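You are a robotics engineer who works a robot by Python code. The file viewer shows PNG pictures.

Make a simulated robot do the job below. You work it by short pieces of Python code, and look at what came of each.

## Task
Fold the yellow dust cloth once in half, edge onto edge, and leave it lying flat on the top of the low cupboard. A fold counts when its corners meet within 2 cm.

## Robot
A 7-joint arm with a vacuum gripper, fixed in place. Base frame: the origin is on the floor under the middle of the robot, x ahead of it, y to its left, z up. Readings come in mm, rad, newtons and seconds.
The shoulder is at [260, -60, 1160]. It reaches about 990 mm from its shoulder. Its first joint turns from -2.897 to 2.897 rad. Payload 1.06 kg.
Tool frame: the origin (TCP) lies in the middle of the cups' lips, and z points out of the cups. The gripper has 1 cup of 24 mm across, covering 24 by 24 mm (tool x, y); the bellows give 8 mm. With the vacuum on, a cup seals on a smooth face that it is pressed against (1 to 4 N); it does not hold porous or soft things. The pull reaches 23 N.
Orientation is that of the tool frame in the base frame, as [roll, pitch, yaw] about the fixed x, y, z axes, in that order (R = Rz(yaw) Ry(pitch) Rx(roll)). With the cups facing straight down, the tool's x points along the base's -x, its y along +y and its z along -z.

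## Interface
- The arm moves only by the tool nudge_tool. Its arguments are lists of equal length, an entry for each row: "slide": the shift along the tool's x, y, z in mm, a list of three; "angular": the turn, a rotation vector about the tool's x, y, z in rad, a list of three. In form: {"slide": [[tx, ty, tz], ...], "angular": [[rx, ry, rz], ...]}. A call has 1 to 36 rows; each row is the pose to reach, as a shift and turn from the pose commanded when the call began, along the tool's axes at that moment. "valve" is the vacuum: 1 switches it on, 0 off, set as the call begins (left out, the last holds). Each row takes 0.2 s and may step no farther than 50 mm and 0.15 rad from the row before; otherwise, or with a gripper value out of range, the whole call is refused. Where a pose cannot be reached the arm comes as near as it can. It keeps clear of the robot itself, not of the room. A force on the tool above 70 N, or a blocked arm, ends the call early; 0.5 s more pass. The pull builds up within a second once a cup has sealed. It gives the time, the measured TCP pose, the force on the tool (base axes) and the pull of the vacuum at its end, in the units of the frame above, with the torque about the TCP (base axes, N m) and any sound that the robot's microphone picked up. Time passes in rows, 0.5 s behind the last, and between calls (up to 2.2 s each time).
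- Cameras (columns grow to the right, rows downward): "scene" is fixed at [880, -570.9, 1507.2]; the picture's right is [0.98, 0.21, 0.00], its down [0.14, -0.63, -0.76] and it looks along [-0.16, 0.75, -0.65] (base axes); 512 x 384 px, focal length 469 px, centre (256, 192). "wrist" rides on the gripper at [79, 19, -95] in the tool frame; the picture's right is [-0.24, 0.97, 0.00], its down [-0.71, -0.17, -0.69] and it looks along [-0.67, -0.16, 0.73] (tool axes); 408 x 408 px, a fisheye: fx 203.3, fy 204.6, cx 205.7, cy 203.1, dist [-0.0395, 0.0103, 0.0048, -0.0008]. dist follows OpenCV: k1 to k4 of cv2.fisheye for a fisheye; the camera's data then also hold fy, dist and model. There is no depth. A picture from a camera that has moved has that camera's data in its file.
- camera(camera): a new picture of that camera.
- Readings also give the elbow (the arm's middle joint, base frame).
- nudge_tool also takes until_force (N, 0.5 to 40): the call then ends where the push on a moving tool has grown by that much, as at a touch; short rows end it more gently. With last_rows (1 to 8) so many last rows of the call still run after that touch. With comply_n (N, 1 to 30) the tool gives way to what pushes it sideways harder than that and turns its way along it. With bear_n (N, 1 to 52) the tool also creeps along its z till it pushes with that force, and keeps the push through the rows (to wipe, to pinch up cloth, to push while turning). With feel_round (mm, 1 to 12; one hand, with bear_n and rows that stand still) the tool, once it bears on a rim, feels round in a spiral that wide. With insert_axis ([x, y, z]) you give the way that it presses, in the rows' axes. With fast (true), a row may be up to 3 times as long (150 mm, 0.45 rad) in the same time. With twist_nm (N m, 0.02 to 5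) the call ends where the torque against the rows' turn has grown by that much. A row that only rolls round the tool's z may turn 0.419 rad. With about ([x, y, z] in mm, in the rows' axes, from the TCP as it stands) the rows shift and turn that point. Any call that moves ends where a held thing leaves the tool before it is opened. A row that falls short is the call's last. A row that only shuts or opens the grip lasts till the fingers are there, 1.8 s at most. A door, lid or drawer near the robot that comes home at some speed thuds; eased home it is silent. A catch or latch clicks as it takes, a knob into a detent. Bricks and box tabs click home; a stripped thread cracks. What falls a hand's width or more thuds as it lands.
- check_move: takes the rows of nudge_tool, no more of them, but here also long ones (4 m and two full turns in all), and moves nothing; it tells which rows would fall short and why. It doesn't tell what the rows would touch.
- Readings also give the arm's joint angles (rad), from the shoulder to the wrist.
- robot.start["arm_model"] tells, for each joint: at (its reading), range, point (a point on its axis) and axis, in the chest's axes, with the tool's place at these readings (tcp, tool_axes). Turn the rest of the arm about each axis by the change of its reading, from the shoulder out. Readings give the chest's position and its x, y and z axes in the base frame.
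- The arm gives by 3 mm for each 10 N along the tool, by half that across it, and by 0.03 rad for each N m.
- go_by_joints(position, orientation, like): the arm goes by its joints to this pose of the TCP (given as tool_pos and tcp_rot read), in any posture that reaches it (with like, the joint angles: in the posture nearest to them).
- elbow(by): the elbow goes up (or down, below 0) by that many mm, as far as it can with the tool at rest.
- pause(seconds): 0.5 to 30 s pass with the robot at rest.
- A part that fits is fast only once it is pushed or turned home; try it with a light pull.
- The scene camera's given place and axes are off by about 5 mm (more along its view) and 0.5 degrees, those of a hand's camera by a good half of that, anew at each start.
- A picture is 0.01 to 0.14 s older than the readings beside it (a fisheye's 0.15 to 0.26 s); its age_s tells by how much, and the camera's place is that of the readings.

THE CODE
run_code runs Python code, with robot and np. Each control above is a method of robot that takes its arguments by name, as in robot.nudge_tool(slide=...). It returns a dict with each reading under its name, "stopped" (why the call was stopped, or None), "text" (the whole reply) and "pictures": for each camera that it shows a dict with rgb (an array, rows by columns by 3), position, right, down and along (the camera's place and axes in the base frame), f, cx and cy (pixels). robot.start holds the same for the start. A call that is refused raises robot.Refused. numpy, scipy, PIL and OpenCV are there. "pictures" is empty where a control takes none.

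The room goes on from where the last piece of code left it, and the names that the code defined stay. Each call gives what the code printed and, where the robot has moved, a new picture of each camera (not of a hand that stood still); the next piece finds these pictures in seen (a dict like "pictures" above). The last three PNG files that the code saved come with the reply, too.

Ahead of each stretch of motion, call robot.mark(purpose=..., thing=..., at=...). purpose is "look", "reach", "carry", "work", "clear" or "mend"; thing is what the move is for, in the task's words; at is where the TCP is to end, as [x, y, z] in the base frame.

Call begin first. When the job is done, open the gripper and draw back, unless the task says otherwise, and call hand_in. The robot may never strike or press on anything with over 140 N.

Request:
begin()

```text
The code runs in /workdir/runs/start0.
time_s: 0.0
tool_pos: [647.4, -289.9, 1042.5]
tcp_rot: [-3.141, -0.001, 3.14]
ft_force: [0.1, 0.2, 0.2]
ft_torque: [0.0, -0.02, 0.01]
pull: 0.1
joint angles: [0.368, 0.38, -0.035, 2.168, 0.035, 0.579, -0.429]
elbow: [435.7, -131.3, 1530.8]
chest position: [280.0, -2.2, 1160.3]
chest axes: [[0.9998, -0.0002, -0.0175], [0.0002, 1.0, 0.0006], [0.0175, -0.0006, 0.9998]]
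at 0 s; pictures: scene, wrist
```

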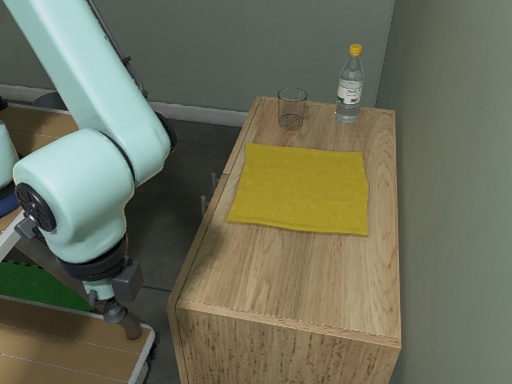

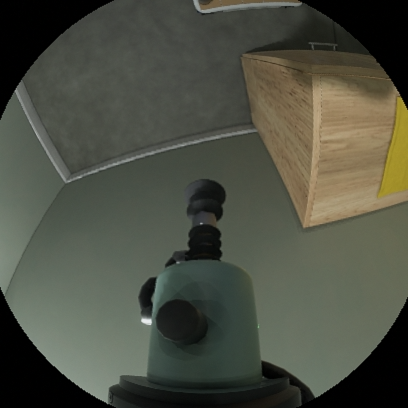

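```python
from PIL import Image
import json
s=robot.start
print(s.keys())
for k,v in s.items():
    if k!='pictures': print(k,':',v)
for n,p in s['pictures'].items():
    print(n,{k:v for k,v in p.items() if k!='rgb'})
    im=Image.fromarray(p['rgb']); im.resize((im.width*3,im.height*3),Image.LANCZOS).save(f'{n}0.png')
print([m for m in dir(robot) if not m.startswith('_')])
```

```text
dict_keys(['stopped', 'text', 'time_s', 'tool_pos', 'tcp_rot', 'ft_force', 'ft_torque', 'pull', 'joint angles', 'elbow', 'chest position', 'chest axes', 'pictures', 'arm_model'])
stopped : None
text : time_s: 0.0
tool_pos: [647.4, -289.9, 1042.5]
tcp_rot: [-3.141, -0.001, 3.14]
ft_force: [0.1, 0.2, 0.2]
ft_torque: [0.0, -0.02, 0.01]
pull: 0.1
joint angles: [0.368, 0.38, -0.035, 2.168, 0.035, 0.579, -0.429]
elbow: [435.7, -131.3, 1530.8]
chest position: [280.0, -2.2, 1160.3]
chest axes: [[0.9998, -0.0002, -0.0175], [0.0002, 1.0, 0.0006], [0.0175, -0.0006, 0.9998]]
time_s : 0.0
tool_pos : [647.4, -289.9, 1042.5]
tcp_rot : [-3.141, -0.001, 3.14]
ft_force : [0.1, 0.2, 0.2]
ft_torque : [0.0, -0.02, 0.01]
pull : 0.1
joint angles : [0.368, 0.38, -0.035, 2.168, 0.035, 0.579, -0.429]
elbow : [435.7, -131.3, 1530.8]
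chest position : [280.0, -2.2, 1160.3]
chest axes : [[0.9998, -0.0002, -0.0175], [0.0002, 1.0, 0.0006], [0.0175, -0.0006, 0.9998]]
arm_model : {'at': [0.36861, 0.38118, -0.03543, 2.167, 0.03491, 0.57875, -0.43005], 'range': [[-2.86234, 2.86234], [-1.46608, 2.05949], [-2.56563, 2.56563], [0.03491, 2.56563], [-2.86234, 2.86234], [-2.00713, 2.00713], [-3.00197, 3.00197]], 'point': [[-17.7, -59.4, -150.3], [-20.3, -59.3, -0.4], [20.7, -75.9, 115.5], [150.4, -129.1, 371.8], [241.9, -168.4, 298.3], [344.4, -287.4, 93.0], [346.8, -287.5, 23.1]], 'axis': [[0.0175, -0.0006, -0.9998], [0.3602, 0.9329, 0.0058], [0.3307, -0.1335, 0.9343], [0.3908, 0.9204, -0.0068], [0.5251, -0.229, -0.8196], [0.417, 0.9088, 0.0132], [0.0338, -0.001, -0.9994]], 'slides': [False, False, False, False, False, False, False], 'tcp': [351.1, -287.6, -104.9], 'tool_axes': [[-0.9994, 0.0003, -0.0338], [0.0003, 1.0, -0.001], [0.0338, -0.001, -0.9994]]}
scene {'position': array([ 880. , -570.9, 1507.2]), 'right': array([0.9777, 0.2101, 0.    ]), 'down': array([ 0.1357, -0.6315, -0.7634]), 'along': array([-0.1604,  0.7463, -0.646 ]), 'f': 469.3, 'cx': 256.0, 'cy': 192.0, 'age_s': 0.094}
wrist {'position': array([ 568.4, -268.9, 1137.8]), 'right': array([2.346e-01, 9.720e-01, 7.000e-04]), 'down': array([ 0.7092, -0.1717,  0.6838]), 'along': array([ 0.6649, -0.1599, -0.7296]), 'f': 203.3, 'cx': 205.7, 'cy': 203.1, 'fy': 204.6, 'dist': array([-0.0395,  0.0103,  0.0048, -0.0008]), 'model': 'fisheye', 'age_s': 0.229}
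['Refused', 'start']
at 0 s; pictures: scene0.png, wrist0.png
```

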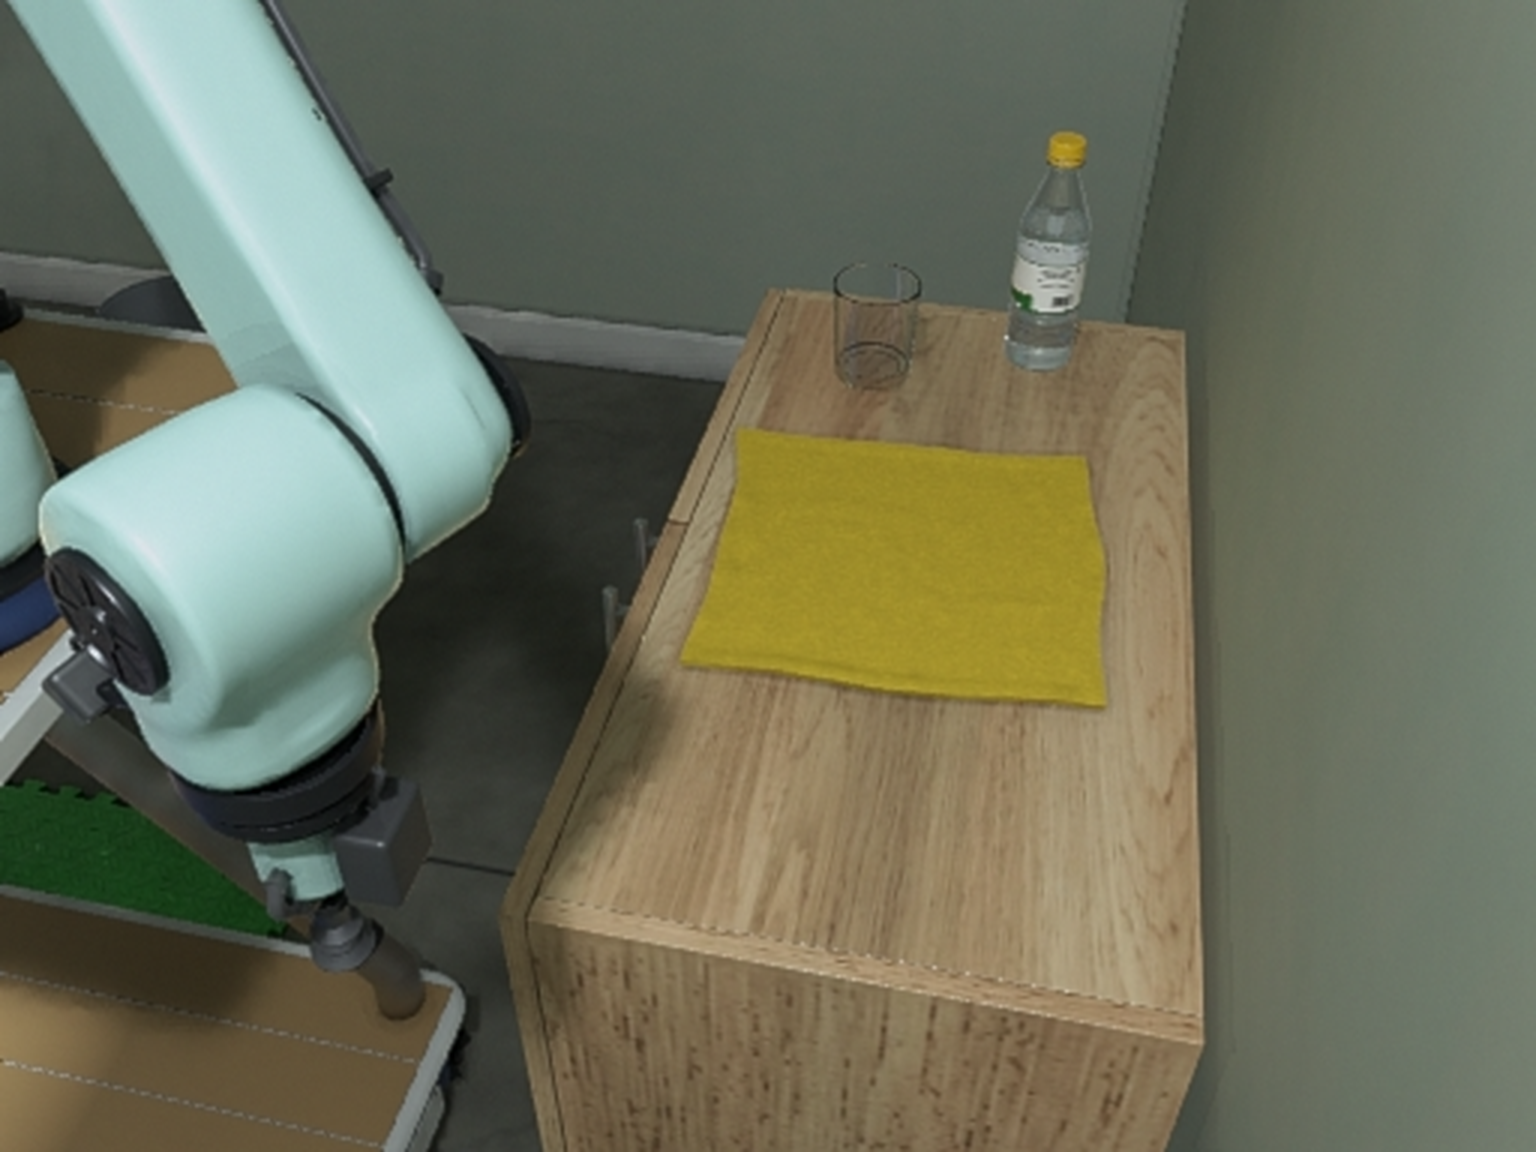

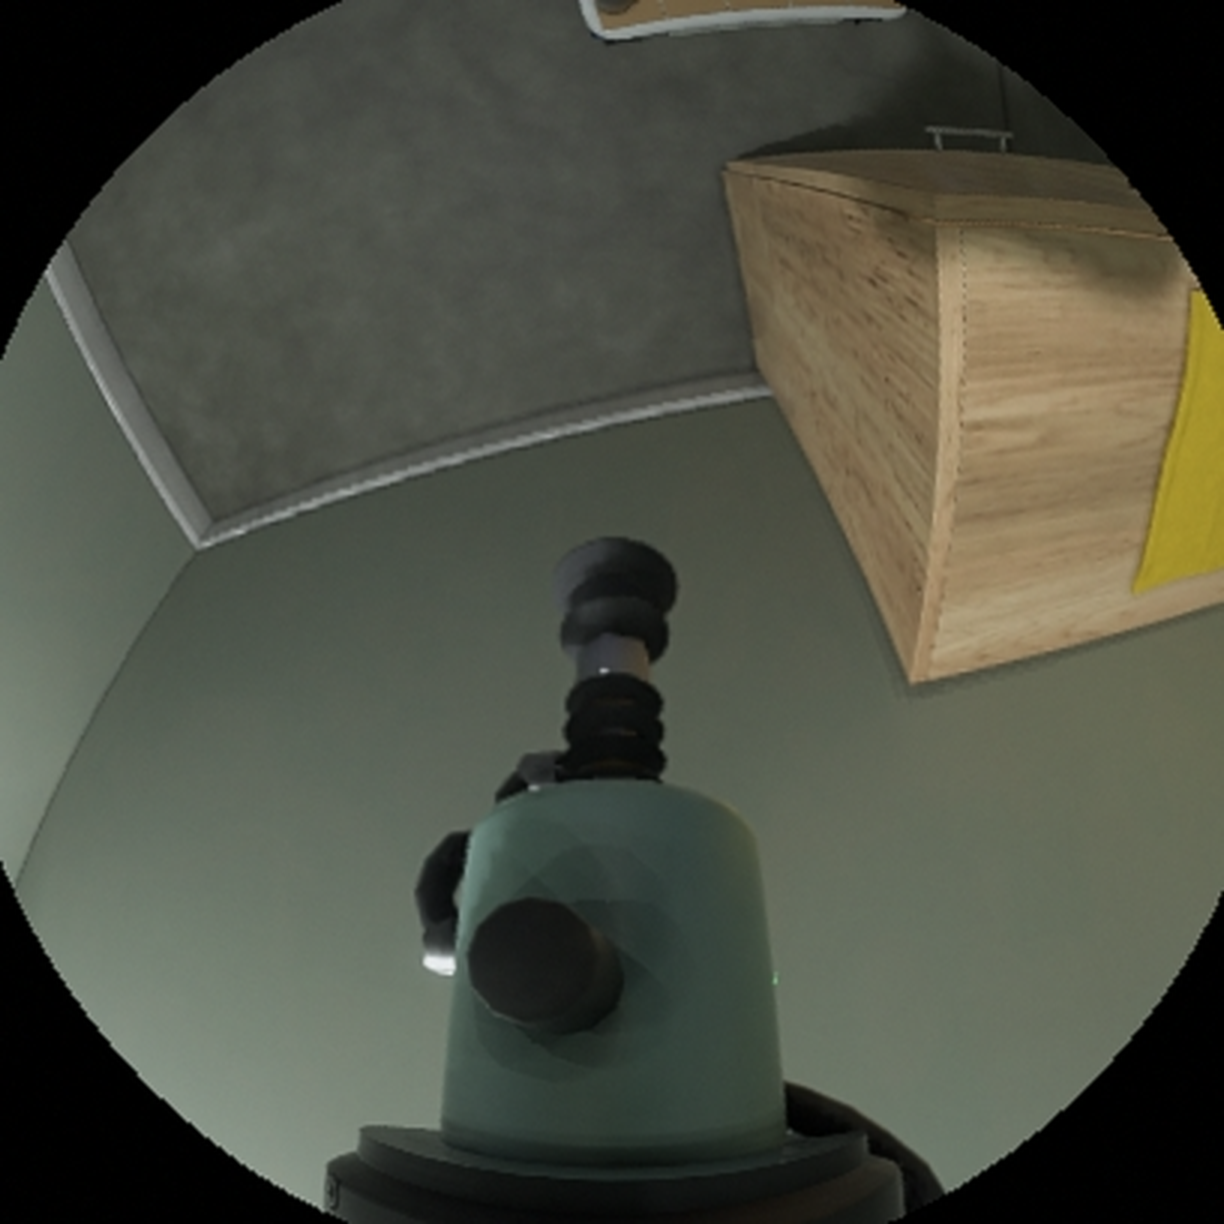

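```python
import cv2
from scipy.spatial.transform import Rotation as Rot
def ray(p,u,v):
    if p.get('model')=='fisheye':
        K=np.array([[p['f'],0,p['cx']],[0,p['fy'],p['cy']],[0,0,1.]])
        xd=(u-p['cx'])/p['f']; yd=(v-p['cy'])/p['fy']; td=np.hypot(xd,yd); k=p['dist']; t=td
        for _ in range(20):
            t=td/(1+k[0]*t**2+k[1]*t**4+k[2]*t**6+k[3]*t**8)
        d=np.array([np.sin(t)*xd/max(td,1e-9),np.sin(t)*yd/max(td,1e-9),np.cos(t)])
    else:
        d=np.array([(u-p['cx'])/p['f'],(v-p['cy'])/p['f'],1.])
    d=d[0]*np.array(p['right'])+d[1]*np.array(p['down'])+d[2]*np.array(p['along'])
    return np.array(p['position'],float),d/np.linalg.norm(d)
def proj(p,X):
    X=np.atleast_2d(X)-np.array(p['position'])
    c=np.stack([X@np.array(p['right']),X@np.array(p['down']),X@np.array(p['along'])],1)
    if p.get('model')=='fisheye':
        r=np.hypot(c[:,0],c[:,1]); t=np.arctan2(r,c[:,2]); k=p['dist']
        td=t*(1+k[0]*t**2+k[1]*t**4+k[2]*t**6+k[3]*t**8)
        return np.stack([p['cx']+p['f']*td*c[:,0]/r,p['cy']+p['fy']*td*c[:,1]/r],1)
    return np.stack([p['cx']+p['f']*c[:,0]/c[:,2],p['cy']+p['f']*c[:,1]/c[:,2]],1)
def tri(*rays):
    A=np.zeros((3,3));b=np.zeros(3)
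    for o,d in rays:
        M=np.eye(3)-np.outer(d,d);A+=M;b+=M@o
    X=np.linalg.solve(A,b)
    return X.round(1),[round(float(np.linalg.norm(np.cross(X-o,d))),1) for o,d in rays]
def onz(p,u,v,z):
    o,d=ray(p,u,v); return o+d*(z-o[2])/d[2]
S0=s['pictures']['scene'];W0=s['pictures']['wrist']
t3=lambda u,v:((u+.5)/3-.5,(v+.5)/3-.5)
for n,a,b in [('cupNR',(1203,1043),(912,685)),('cupNL',(528,918),(937,222)),('clothNR',(1106,707),(1134,594)),('clothNL',(682,662),(1192,291))]:
    print(n,tri(ray(S0,*t3(*a)),ray(W0,*t3(*b))))
print(proj(S0,s['tool_pos'])*3)
print(proj(W0,s['tool_pos'])*3)
```

```text
cupNR (array([1025.5,  -98.5,  806.9]), [2.7, 2.7])
cupNL (array([626.7, -92.1, 793.6]), [0.1, 0.1])
clothNR (array([963.5, 154. , 809.6]), [4.3, 4.3])
clothNL (array([663.1, 138.1, 803.1]), [1.3, 1.3])
[[334.79766465 950.95763299]]
[[607.64762115 582.23977189]]
at 0 s; pictures: none, as the robot has not moved
```

```python
Z=803
for n,a in dict(cupNR=(1203,1043),cupNL=(528,918),doorNL=(503,915),cupFR=(1185,331),cupFL=(783,291),doorFL=(770,290),clNR=(1106,707),clNL=(682,662),clFL=(738,429),clFR=(1086,457),clRm=(1106,560),clNm=(880,690),glass=(873,366),bottle=(1040,352),doorgap=(678,521)).items():
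    print(n,onz(S0,*t3(*a),Z).round(0))
def topview(p,z=803,x0=550,x1=1100,y0=-150,y1=750,sc=1.3):
    xs=np.arange(x0,x1,1/sc); ys=np.arange(y1,y0,-1/sc)
    X,Y=np.meshgrid(xs,ys)
    uv=proj(p,np.stack([X.ravel(),Y.ravel(),np.full(X.size,z)],1)).astype(np.float32)
    im=cv2.remap(p['rgb'],uv[:,0].reshape(X.shape),uv[:,1].reshape(X.shape),cv2.INTER_CUBIC)
    im=np.ascontiguousarray(im)
    for x in range(int(np.ceil(x0/50))*50,x1,50):
        u=int((x-x0)*sc); cv2.line(im,(u,0),(u,8),(255,0,0),1); cv2.putText(im,str(x),(u-12,20),0,0.35,(255,255,255),1)
        for y in range(int(np.ceil(y0/50))*50,y1,50):
            cv2.circle(im,(u,int((y1-y)*sc)),1,(255,0,0),-1)
    for y in range(int(np.ceil(y0/50))*50,y1,50):
        v=int((y1-y)*sc); cv2.putText(im,str(y),(2,v+4),0,0.35,(255,255,255),1)
    return im
Image.fromarray(topview(S0)).save('top.png')
im=Image.fromarray(S0['rgb']).crop((200,120,400,260)).resize((1400,980),Image.BICUBIC);im.save('crop.png')
im=Image.fromarray(S0['rgb']).crop((40,220,180,360)).resize((980,980),Image.BICUBIC);im.save('crop2.png')
```

```text
cupNR [1026.  -99.  803.]
cupNL [630. -99. 803.]
doorNL [ 615. -100.  803.]
cupFR [1024.  691.  803.]
cupFL [624. 687. 803.]
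doorFL [611. 686. 803.]
clNR [965. 155. 803.]
clNL [664. 136. 803.]
clFL [636. 435. 803.]
clFR [938. 456. 803.]
clRm [960. 318. 803.]
clNm [808. 138. 803.]
glass [736. 564. 803.]
bottle [888. 622. 803.]
doorgap [618. 296. 803.]
at 0 s; pictures: top.png, crop.png, crop2.png
```

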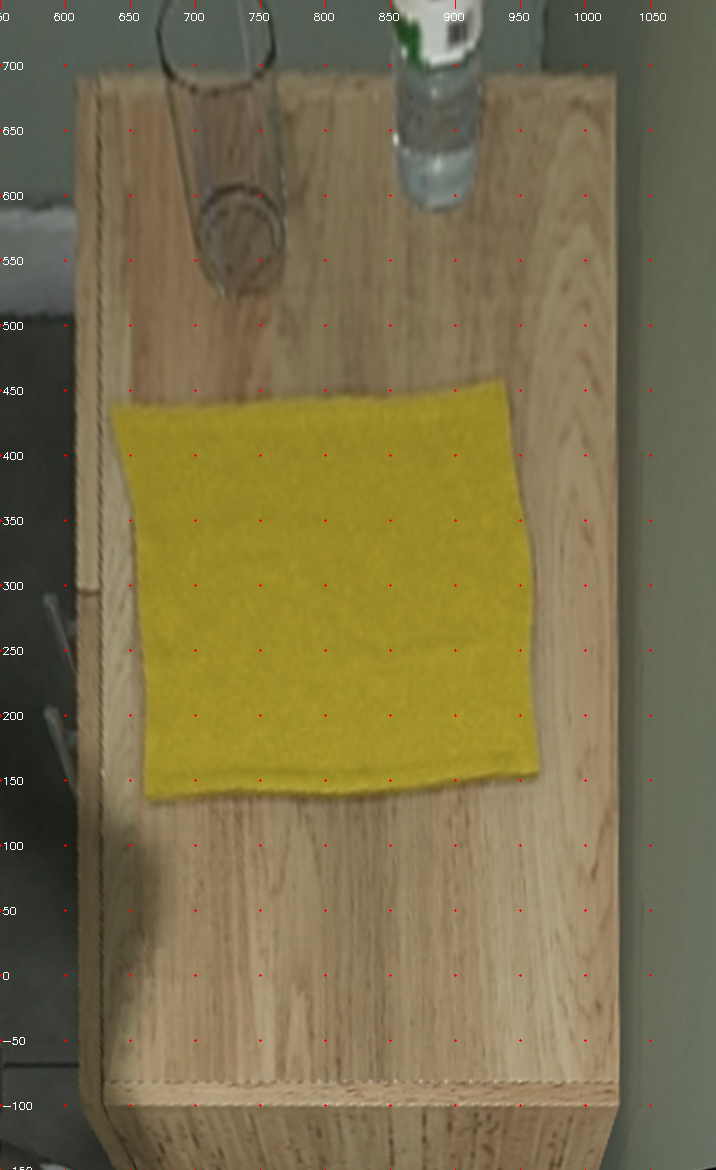

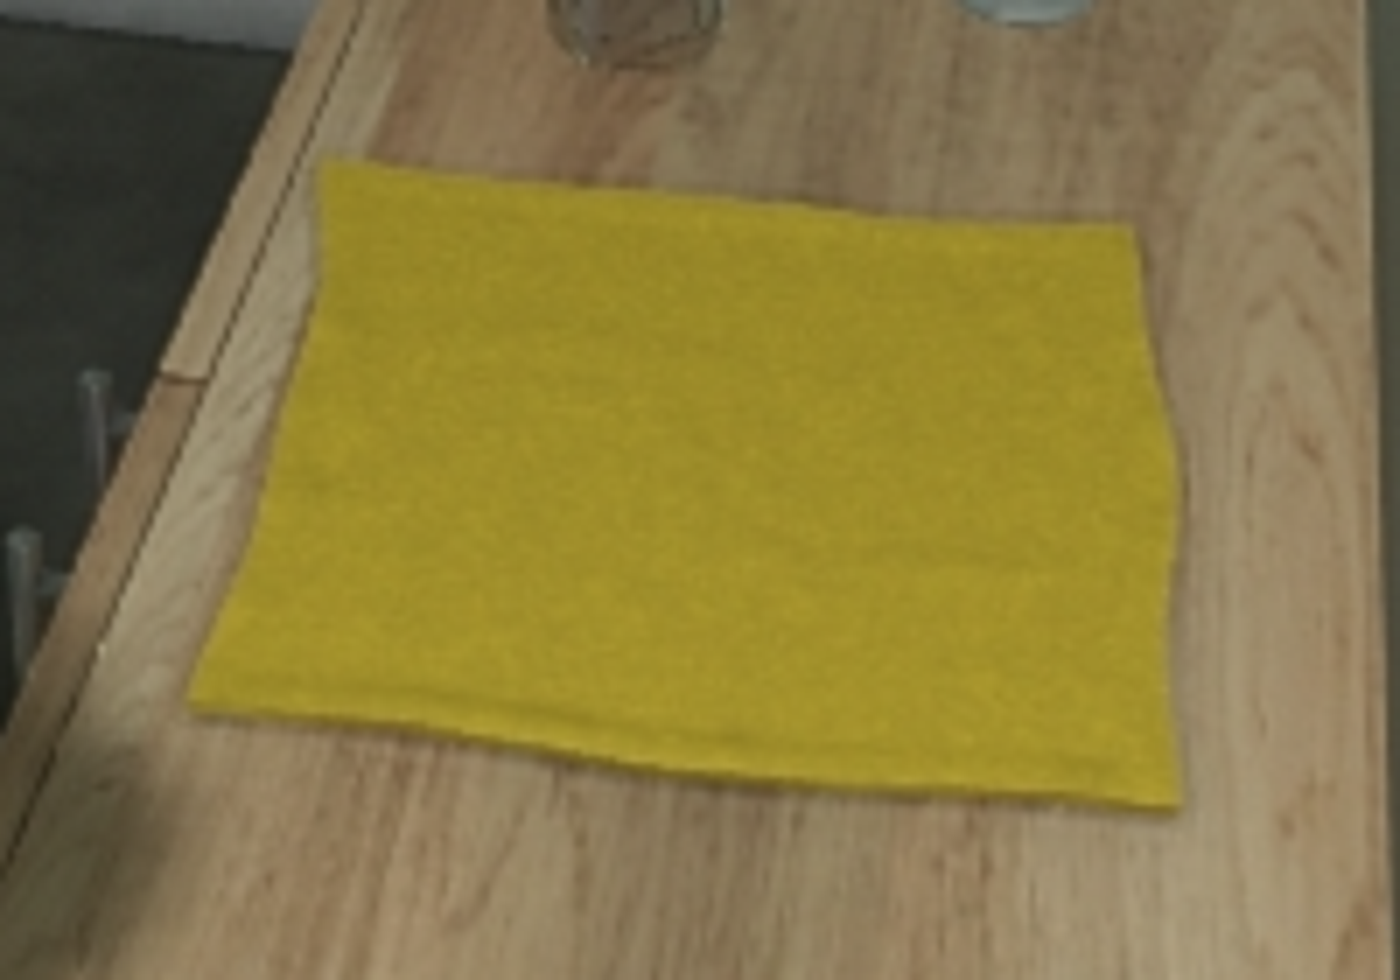

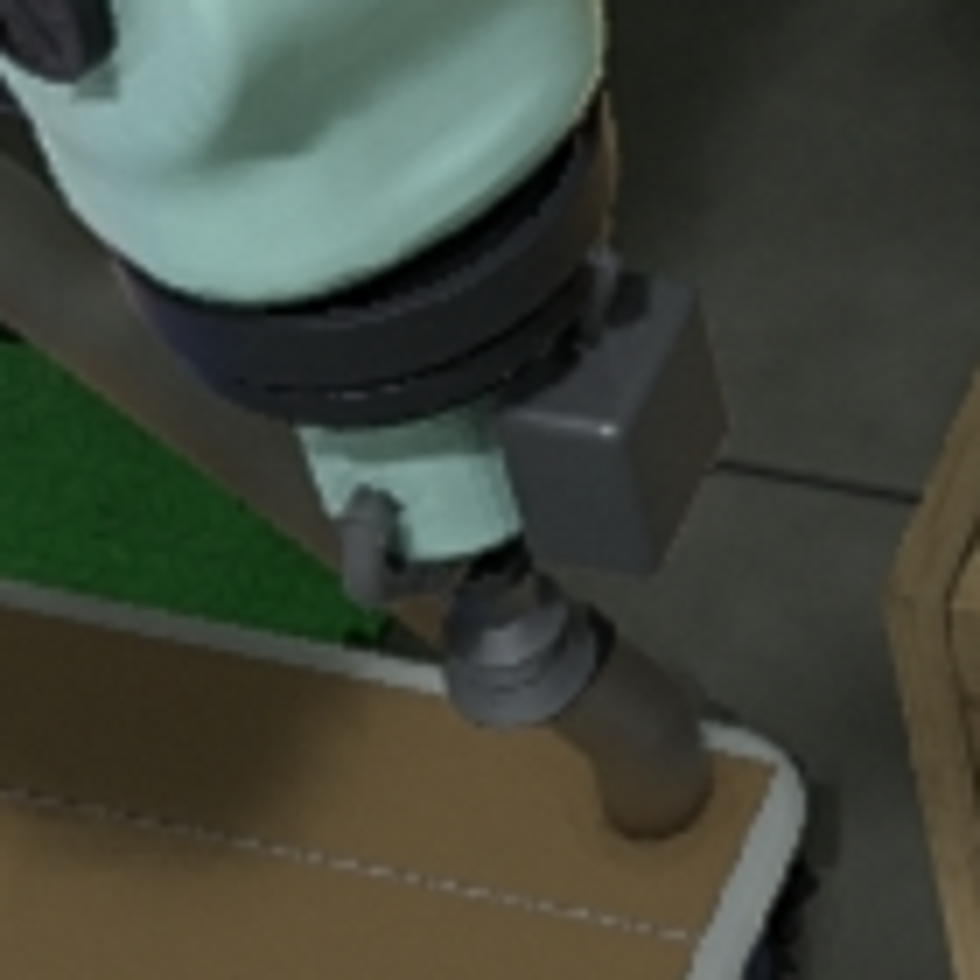

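```python
def onx(p,u,v,x):
    o,d=ray(p,u,v); return o+d*(x-o[0])/d[0]
print('handle tops',[onx(S0,*t3(*a),x).round(0) for a in [(641,522),(609,590)] for x in (575,585)])
print('handle tri',tri(ray(S0,*t3(609,590)),ray(W0,*t3(1012,135))))
for z in (700,800,850):
    print(z,[onz(S0,*t3(*a),z).round(0) for a in [(70,640),(0,780),(210,335),(20,312),(30,620)]])
print('lower deck corner',tri(ray(S0,*t3(462,985)),ray(W0,*t3(603,40))))
print('floor corner cupboard',onz(W0,*t3(724,165),0).round(0),onz(W0,*t3(770,392),0).round(0),'room corner',onz(W0,*t3(210,528),0).round(0))
AM=s['arm_model'];CP=np.array(s['chest position']);CA=np.array(s['chest axes']).T
def fk(q):
    R=np.eye(3);t=np.zeros(3);pts=[];axs=[]
    for i in range(7):
        p=np.array(AM['point'][i]);a=np.array(AM['axis'][i]);a=a/np.linalg.norm(a)
        pts.append(CP+CA@(R@p+t));axs.append(CA@R@a)
        Ri=Rot.from_rotvec(a*(q[i]-AM['at'][i])).as_matrix()
        t=R@(p-Ri@p)+t;R=R@Ri
    return CP+CA@(R@np.array(AM['tcp'])+t),CA@R@np.array(AM['tool_axes']).T,np.array(pts),np.array(axs)
P,Rm,pts,axs=fk(s['joint angles']);print(P.round(1),Rm.round(3),pts.round(0),axs.round(2),sep='\n')
im=Image.fromarray(W0['rgb']).crop((100,160,310,408)).resize((840,992),Image.BICUBIC)
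im=Image.fromarray((255*(np.array(im)/255.)**0.55).astype(np.uint8));im.save('crop.png')
```

```text
handle tops [array([575., 330., 769.]), array([585., 300., 793.]), array([575., 238., 770.]), array([585., 211., 794.])]
handle tri (array([620.9, -75.9, 971.1]), [83.1, 83.1])
700 [array([121., 157., 700.]), array([160.,   6., 700.]), array([-17., 639., 700.]), array([-255.,  640.,  700.]), array([ 73., 173., 700.])]
800 [array([215.,  67., 800.]), array([249., -65., 800.]), array([ 94., 489., 800.]), array([-114.,  490.,  800.]), array([173.,  81., 800.])]
850 [array([262.,  22., 850.]), array([ 293., -101.,  850.]), array([150., 414., 850.]), array([-44., 415., 850.]), array([223.,  35., 850.])]
lower deck corner (array([ 593. , -243.7,  937.1]), [66.9, 66.9])
floor corner cupboard [620. -90.   0.] [1092.  -78.    0.] room corner [ 1052. -1518.     0.]
[ 629.  -289.2 1049.4]
[[-1.     0.001  0.016]
 [ 0.001  1.    -0.   ]
 [-0.016 -0.    -1.   ]]
[[ 260.  -62. 1010.]
 [ 260.  -61. 1160.]
 [ 303.  -78. 1275.]
 [ 436. -131. 1530.]
 [ 527. -170. 1454.]
 [ 626. -289. 1247.]
 [ 627. -289. 1177.]]
[[-0.   -0.   -1.  ]
 [ 0.36  0.93  0.  ]
 [ 0.35 -0.13  0.93]
 [ 0.39  0.92 -0.01]
 [ 0.51 -0.23 -0.83]
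 [ 0.42  0.91  0.01]
 [ 0.02 -0.   -1.  ]]
at 0 s; pictures: crop.png
```

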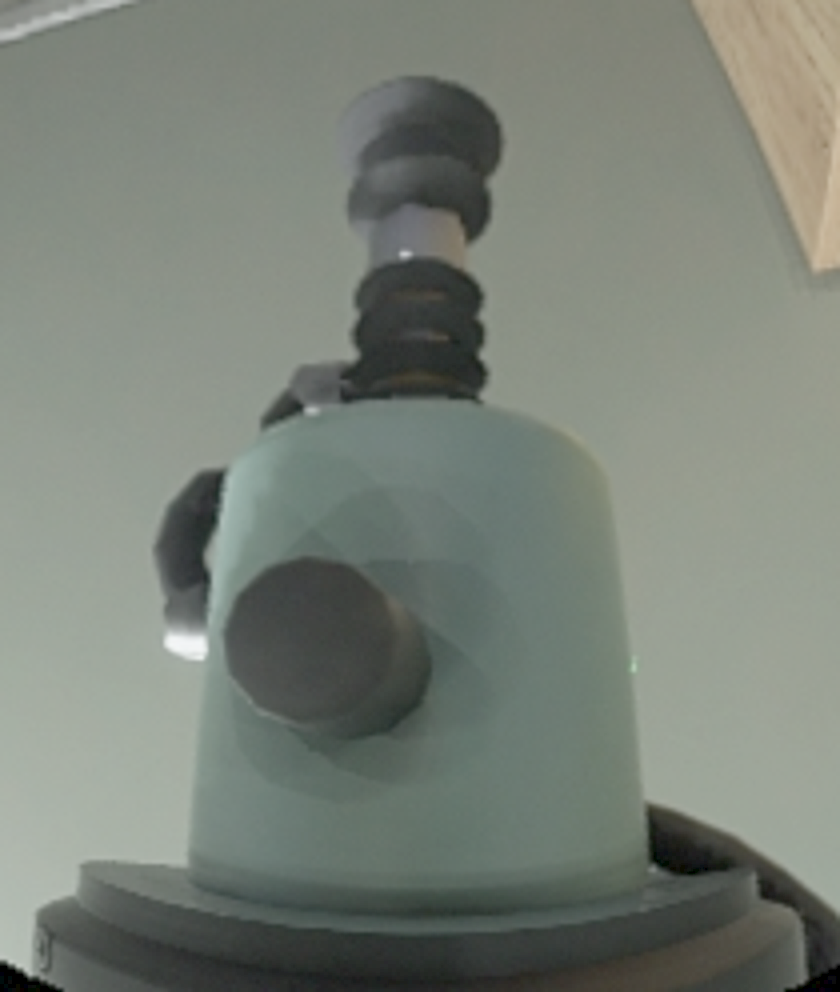

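```python
from scipy.spatial.transform import Slerp
from scipy.optimize import least_squares
def Rof(r): return Rot.from_euler('xyz',r['tcp_rot']).as_matrix()
# rigid correction of the arm model to the start reading
P0,R0,_,_=fk(s['joint angles']); Rc=Rof(s)@R0.T; tc=np.array(s['tool_pos'])-Rc@P0
def FK(q):
    P,R,pts,ax=fk(q); return Rc@P+tc,Rc@R,pts@Rc.T+tc,ax@Rc.T
RD=np.diag([-1.,1,-1])
def Rz(a): return Rot.from_euler('z',a,degrees=True).as_matrix()
def Rx(a): return Rot.from_euler('x',a,degrees=True).as_matrix()
def Ry(a): return Rot.from_euler('y',a,degrees=True).as_matrix()
last=s; cmdP=np.array(s['tool_pos']); cmdR=Rof(s); LOG=[]
def rows(poses,P=None,R=None):
    P=cmdP if P is None else P; R=cmdR if R is None else R
    return dict(slide=[(R.T@(p-P)).tolist() for p,r in poses],angular=[Rot.from_matrix(R.T@r).as_rotvec().tolist() for p,r in poses])
def path(wps,v=40,w=0.12,ease=True,start=None,smooth=0):
    "poses through waypoints; v mm and w rad per row at most"
    st=(cmdP,cmdR) if start is None else start
    W=[st]+[(np.array(p,float),r) for p,r in wps]
    d=[max(np.linalg.norm(b[0]-a[0])/v,Rot.from_matrix(a[1].T@b[1]).magnitude()/w,1e-6) for a,b in zip(W,W[1:])]
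    T=np.r_[0,np.cumsum(d)]; L=T[-1]
    if ease and L>2:
        n=int(np.ceil(L+1.5)); sp=np.ones(n); sp[0]=sp[-1]=.4
        if n>4: sp[1]=sp[-2]=.85
    else:
        n=int(np.ceil(L-1e-9)); sp=np.ones(n)
    ts=np.minimum(np.cumsum(sp)/sp.sum()*L,L)
    PP=np.array([p for p,r in W]); sl=Slerp(T,Rot.from_matrix(np.array([r for p,r in W])))
    f=lambda t:np.array([np.interp(t,T,PP[:,i]) for i in range(3)])
    out=[]
    for t in ts:
        h=min(smooth,t,L-t)
        out.append((np.mean([f(t+u) for u in np.linspace(-h,h,9)],0),sl(t).as_matrix()))
    return out
def show(r):
    print('t',r['time_s'],'pos',r['tool_pos'],'zaxis',Rof(r)[:,2].round(3),'F',r['ft_force'],'T',r['ft_torque'],'pull',r['pull'],'stop',r['stopped']); print('  q',r['joint angles'],'elbow',r['elbow'])
def go(poses,**kw):
    global last,cmdP,cmdR
    r=robot.nudge_tool(**rows(poses),**kw); last=r; LOG.append(r)
    if r['stopped'] or 'bear_n' in kw or 'comply_n' in kw:
        cmdP=np.array(r['tool_pos']); cmdR=poses[-1][1] if Rot.from_matrix(poses[-1][1].T@Rof(r)).magnitude()<0.02 else Rof(r)
    else: cmdP,cmdR=poses[-1]
    show(r); return r
def chk(poses):
    r=robot.check_move(**rows(poses)); print(r['text']); return r
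RA=Rz(-76.5)@RD   # camera on the +y side
print('cam offset',RA@np.array([79,19,-95]))
for Rb in (RA,RD):
  for tilt in (70,90,105):
    print('---',tilt)
    chk([(np.array([810,220,860.]),Rb),(np.array([810,-80,830.]),Rb),(np.array([810,-190,830.]),Rx(30)@Rb),(np.array([810,-150,720.]),Rx(tilt)@Rb),(np.array([810,-110,720.]),Rx(tilt)@Rb),(np.array([810,-110,830.]),Rx(tilt)@Rb),(np.array([810,0,900.]),Rx(70)@Rb),(np.array([810,140,830.]),Rx(20)@Rb)])
```

```text
cam offset [3.28447429e-02 8.12526856e+01 9.50000000e+01]
--- 70
every row is in reach
--- 90
every row is in reach
--- 105
would fall short: row 4 (row 4: joint 2, 6 at its end (1 is at the shoulder); short by 5.0 mm and 0.035 rad; another posture of the arm reaches the last pose)
--- 70
every row is in reach
--- 90
every row is in reach
--- 105
would fall short: row 4 (row 4: joint 2, 6 at its end (1 is at the shoulder); short by 4.0 mm and 0.035 rad; another posture of the arm reaches the last pose)
at 0 s; pictures: scene, wrist
```

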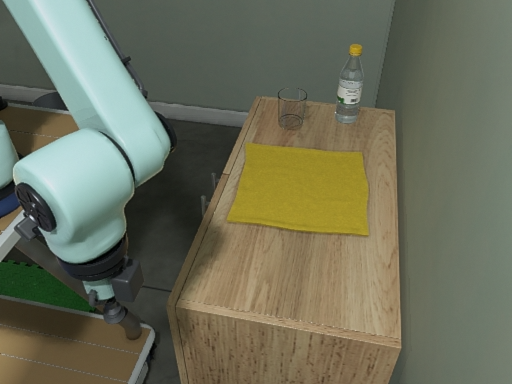

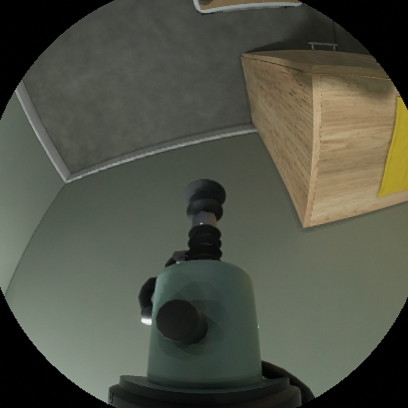

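```python
robot.mark(purpose="reach",thing="yellow dust cloth",at=[811,232,806])
p=path([((800,190,900),Rz(-70)@RD),((811,232,845),RA)],v=46,w=0.13,smooth=1.5)
print(len(p)); r=go(p,valve=0)
print(r['pictures'].keys())
```

```text
15
t 4.1 pos [810.6, 235.1, 846.5] zaxis [ 0.003  0.001 -1.   ] F [-0.9, 0.9, 0.0] T [0.02, 0.0, 0.0] pull 0.1 stop None
  q [-0.808, 1.084, -0.307, 1.47, 0.442, 0.639, 1.637] elbow [533.5, 207.7, 1320.8]
dict_keys([])
at 4 s; pictures: scene, wrist
```

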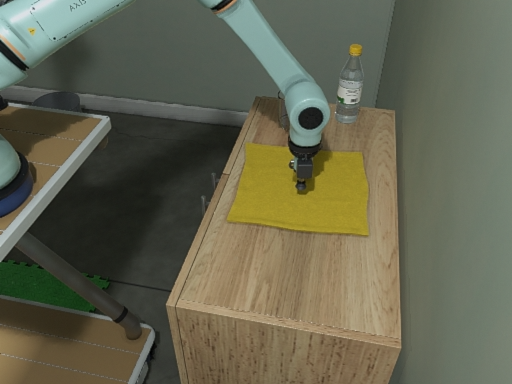

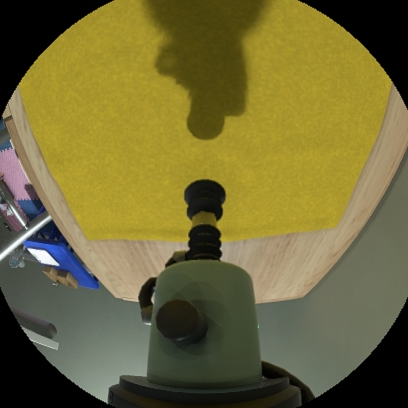

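```python
S1=seen['scene'];W1=seen['wrist']
def big(p,name,box=None,k=3,g=1.0):
    im=Image.fromarray((255*(p['rgb']/255.)**g).astype(np.uint8))
    if box: im=im.crop(box)
    im.resize((int(im.width*k),int(im.height*k)),Image.BICUBIC).save(name)
big(W1,'w.png'); big(S1,'s.png',(240,60,380,220),7)
for n,a,b in [('cupNR',(1203,1043),(303,297)),('clothNR',(1106,707),(337.5,228.5)),('clothNL',(682,662),(87,239))]:
    print(n,tri(ray(S0,*t3(*a)),ray(W1,*b)))
print(tri(ray(W0,*t3(1134,594)),ray(W1,337.5,228.5)),tri(ray(W0,*t3(1192,291)),ray(W1,87,239)))
import shutil,os
print(shutil.which('gcc'),shutil.which('cc'),os.cpu_count())
try:
    import numba; print('numba')
except Exception as e: print(e)
```

```text
cupNR (array([1027.4, -100.1,  806.8]), [2.7, 2.7])
clothNR (array([967.2, 150.8, 810.3]), [4.0, 4.0])
clothNL (array([663. , 132.3, 809.2]), [2.6, 2.6])
(array([964.2, 157. , 814.3]), [2.2, 2.2]) (array([660.8, 132.2, 809.9]), [0.5, 0.5])
None None 2
No module named 'numba'
at 4 s; pictures: w.png, s.png
```

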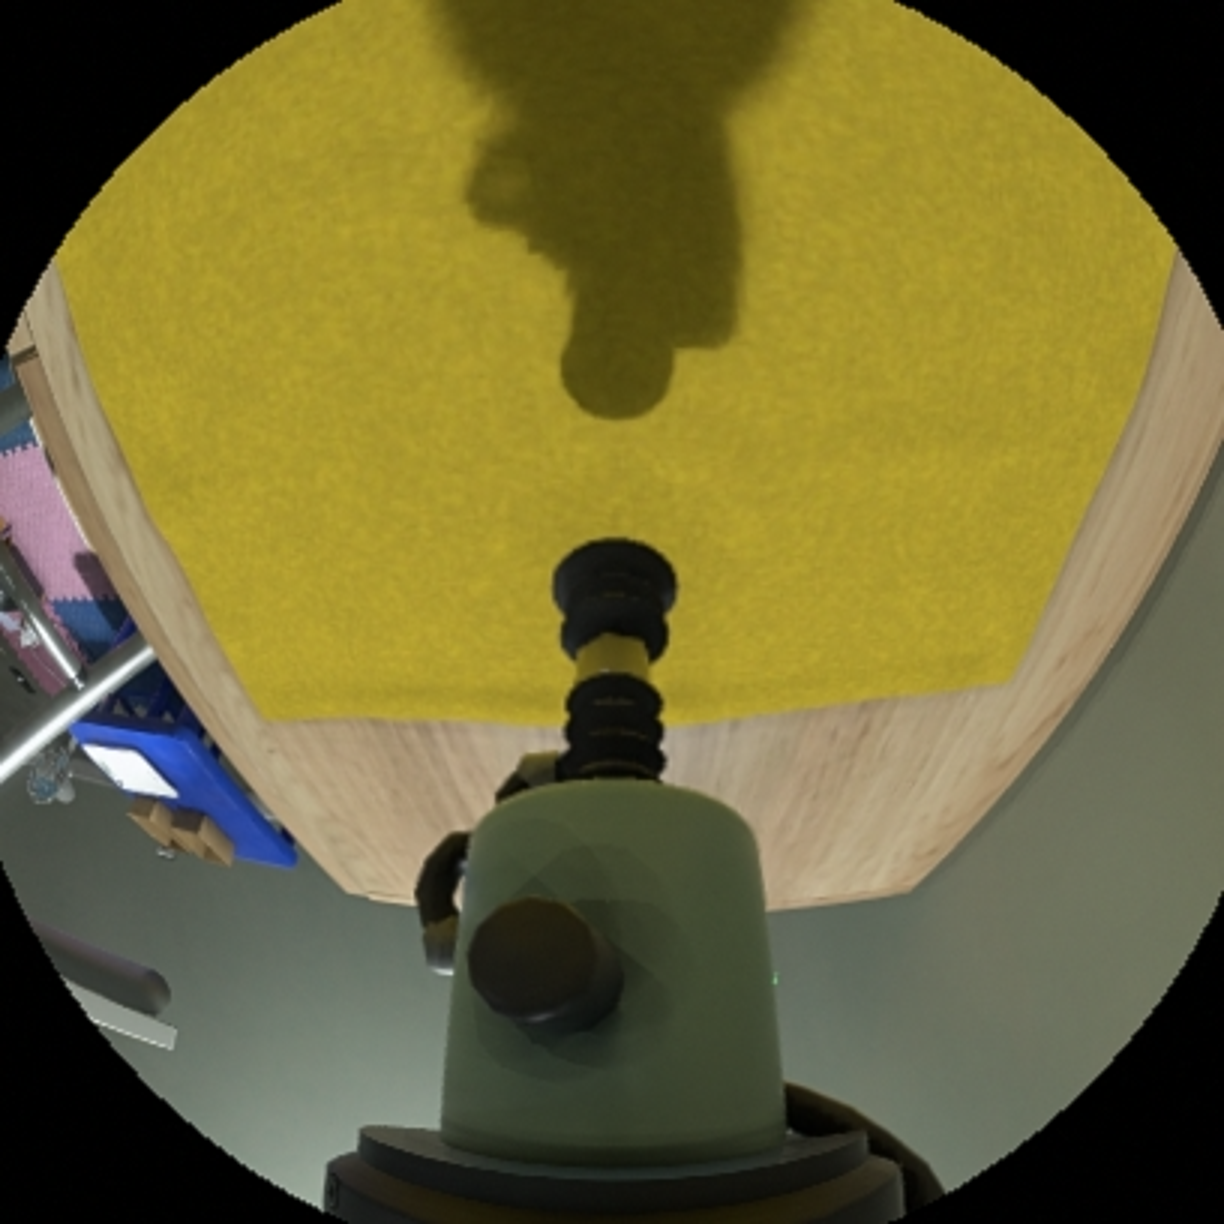

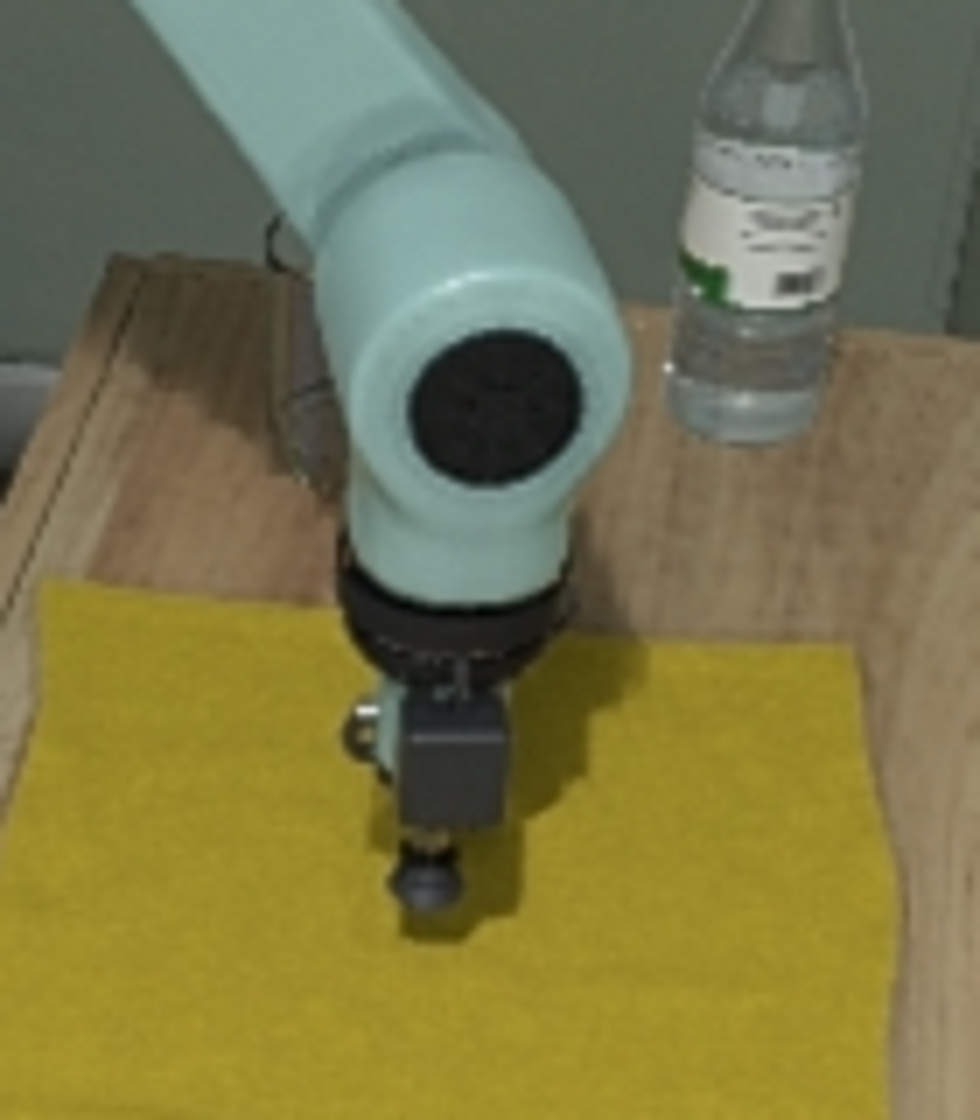

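```python
cmdP=np.array(last['tool_pos'])
p=[(cmdP+[0,0,-d],RA) for d in [5,10,15,20,25,29,32,34,36,38,40,42,44,46,48,50,52]]
r=go(p,valve=1,until_force=3)
print(r['text'])
r=robot.pause(seconds=1.0); show(r)
```

```text
t 7.8 pos [810.4, 233.1, 799.1] zaxis [ 0.003  0.001 -1.   ] F [0.7, 2.8, -0.2] T [0.01, 0.0, 0.0] pull 23.1 stop stopped in row 16: the force on the tool changed by as much as was asked; the commanded pose now lies on the row's line, as far along as the tool got
  q [-0.787, 1.173, -0.281, 1.421, 0.452, 0.593, 1.632] elbow [546.5, 213.9, 1283.2]
time_s: 7.8
tool_pos: [810.4, 233.1, 799.1]
tcp_rot: [3.138, 0.0, 1.808]
ft_force: [0.7, 2.8, -0.2]
ft_torque: [0.01, 0.0, 0.0]
pull: 23.1
joint angles: [-0.787, 1.173, -0.281, 1.421, 0.452, 0.593, 1.632]
elbow: [546.5, 213.9, 1283.2]
joints allow a turn about the tool's z of: [1.571, -5.76]
chest position: [279.6, 0.7, 1160.5]
chest axes: [[0.9999, 0.0001, -0.0173], [-0.0001, 1.0, -0.0004], [0.0173, 0.0004, 0.9999]]
stopped in row 16: the force on the tool changed by as much as was asked; the commanded pose now lies on the row's line, as far along as the tool got
t 8.8 pos [810.4, 233.2, 799.3] zaxis [ 0.003  0.001 -1.   ] F [1.6, 1.2, 0.6] T [0.02, -0.03, -0.04] pull 22.8 stop None
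  q [-0.789, 1.173, -0.281, 1.421, 0.452, 0.595, 1.634] elbow [546.5, 213.9, 1283.2]
at 9 s; pictures: scene, wrist
```

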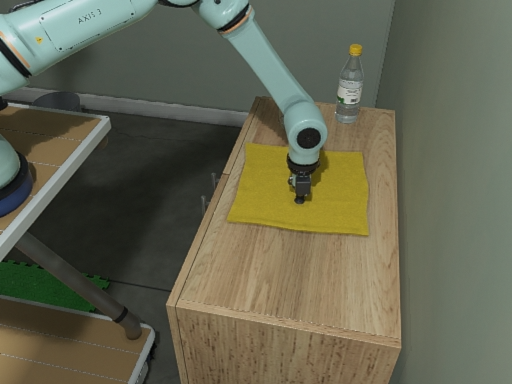

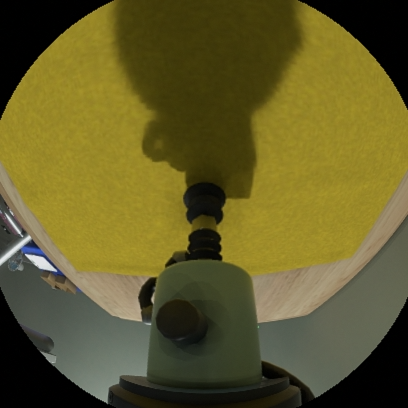

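```python
big(seen['wrist'],'w_a.png',(140,130,270,260),6,0.6)
robot.mark(purpose="work",thing="yellow dust cloth",at=[810,233,815])
cmdP=np.array(last['tool_pos'])
p=[(cmdP+[0,0,d],RA) for d in [1.5,3,4.5,6,8,10,12,14,16]]
r=go(p,until_force=5)
print(r['text'])
```

```text
t 9.9 pos [810.6, 234.5, 799.2] zaxis [ 0.003  0.001 -1.   ] F [2.3, 3.2, 0.4] T [0.01, 0.01, 0.02] pull 22.8 stop stopped in row 3: the force on the tool changed by as much as was asked; the commanded pose now lies on the row's line, as far along as the tool got
  q [-0.789, 1.171, -0.281, 1.421, 0.452, 0.593, 1.632] elbow [547.1, 209.8, 1287.7]
time_s: 9.9
tool_pos: [810.6, 234.5, 799.2]
tcp_rot: [3.138, 0.0, 1.808]
ft_force: [2.3, 3.2, 0.4]
ft_torque: [0.01, 0.01, 0.02]
pull: 22.8
joint angles: [-0.789, 1.171, -0.281, 1.421, 0.452, 0.593, 1.632]
elbow: [547.1, 209.8, 1287.7]
joints allow a turn about the tool's z of: [1.571, -5.76]
chest position: [279.7, 0.7, 1160.4]
chest axes: [[0.9998, 0.0, -0.0173], [0.0, 1.0, -0.0005], [0.0173, 0.0005, 0.9998]]
stopped in row 3: the force on the tool changed by as much as was asked; the commanded pose now lies on the row's line, as far along as the tool got
at 10 s; pictures: scene, wrist, w_a.png
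```

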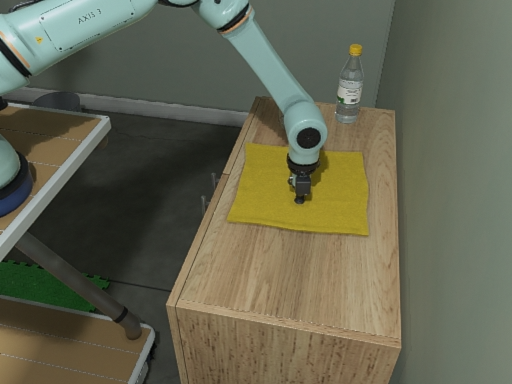

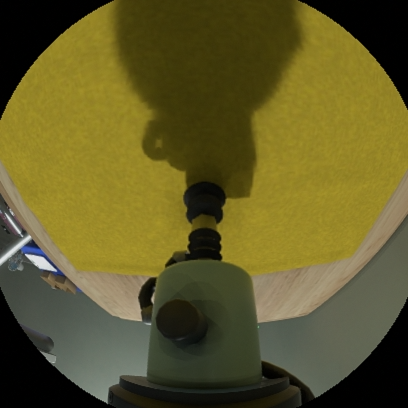

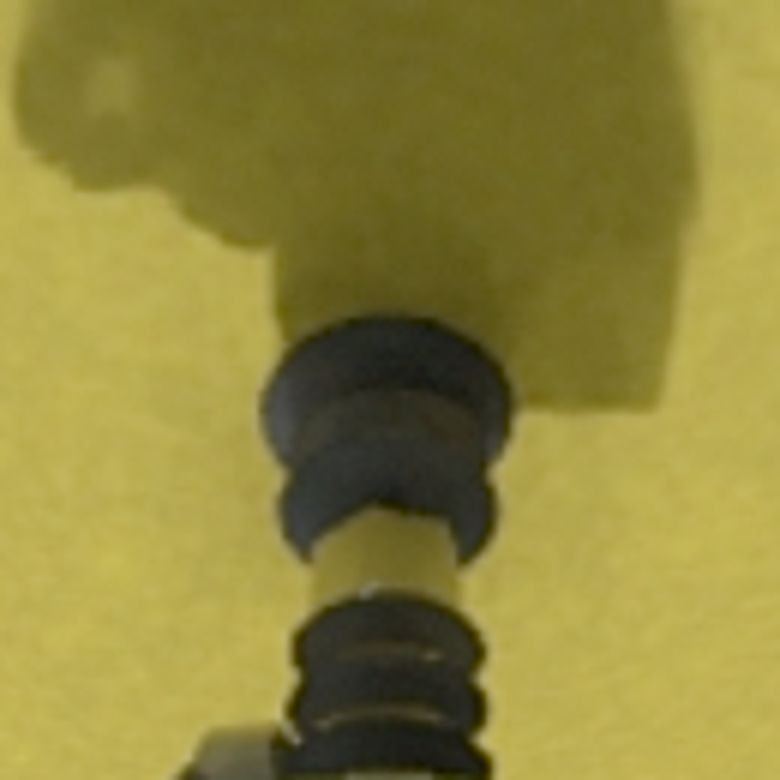

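```python
robot.mark(purpose="work",thing="yellow dust cloth",at=[810,-75,800])
cmdP=np.array(last['tool_pos'])
r=go([(cmdP,RA)]*3,valve=0)
assert r['pull']<2
cmdP=np.array(last['tool_pos'])
p=[(cmdP+[0,-d,0],RA) for d in [0,0,0,2,6,12,19,26,33,38,40]]
r=go(p,bear_n=3)
print(r['text'])
```

```text
t 10.8 pos [810.1, 234.6, 800.0] zaxis [ 0.002  0.    -1.   ] F [0.4, 0.6, 2.6] T [-0.01, 0.0, 0.01] pull 0.0 stop None
  q [-0.789, 1.169, -0.283, 1.424, 0.452, 0.595, 1.632] elbow [544.8, 212.6, 1286.1]
t 13.4 pos [809.0, 193.9, 799.8] zaxis [ 0.002  0.    -1.   ] F [0.4, 1.3, 2.9] T [0.02, -0.02, 0.04] pull 0.1 stop None
  q [-0.731, 1.141, -0.271, 1.496, 0.463, 0.548, 1.553] elbow [560.1, 195.1, 1295.8]
time_s: 13.4
tool_pos: [809.0, 193.9, 799.8]
tcp_rot: [3.14, 0.0, 1.808]
ft_force: [0.4, 1.3, 2.9]
ft_torque: [0.02, -0.02, 0.04]
pull: 0.1
joint angles: [-0.731, 1.141, -0.271, 1.496, 0.463, 0.548, 1.553]
elbow: [560.1, 195.1, 1295.8]
joints allow a turn about the tool's z of: [1.745, -5.76]
chest position: [280.0, 0.7, 1160.3]
chest axes: [[0.9998, 0.0, -0.0176], [0.0, 1.0, -0.0005], [0.0176, 0.0005, 0.9998]]
at 13 s; pictures: scene, wrist
```

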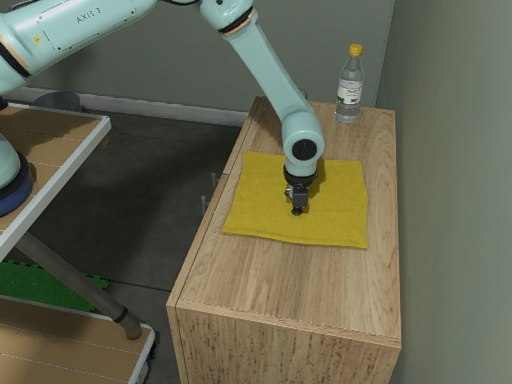

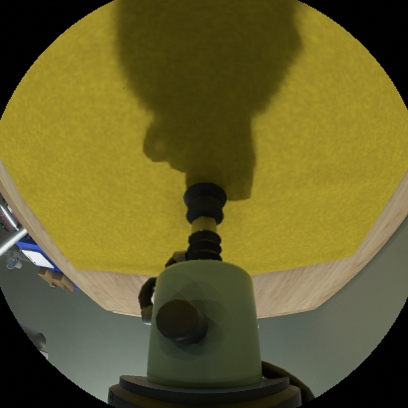

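```python
RB=Rz(-4)@RA
p=path([((815,-35,cmdP[2]),RB)],v=14); p+= [p[-1]]*3
print(len(p)); r=go(p,bear_n=5)
```

```text
21
t 17.8 pos [816.7, -35.6, 796.9] zaxis [-0.    -0.002 -1.   ] F [0.1, 1.6, 5.1] T [0.0, -0.02, 0.03] pull 0.0 stop None
  q [-0.325, 1.079, -0.22, 1.676, 0.469, 0.422, 1.194] elbow [628.5, 56.0, 1323.7]
at 18 s; pictures: scene, wrist
```

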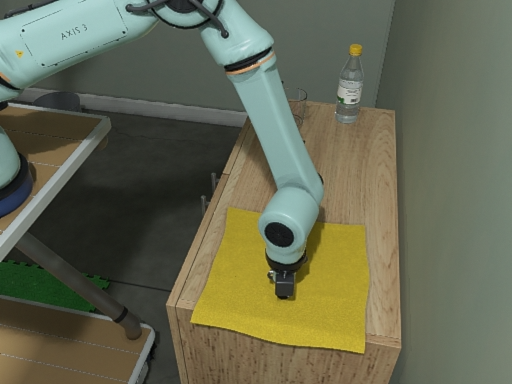

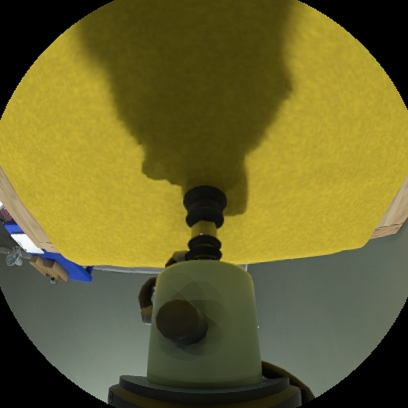

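```python
S2=seen['scene'];W2=seen['wrist']
big(S2,'s.png',(160,190,410,384),5); big(W2,'w.png',(0,150,408,320),3.5)
Image.fromarray(topview(S2,z=806,y0=-200,y1=300,sc=1.8)).save('top.png')
```

```text
at 18 s; pictures: s.png, w.png, top.png
```

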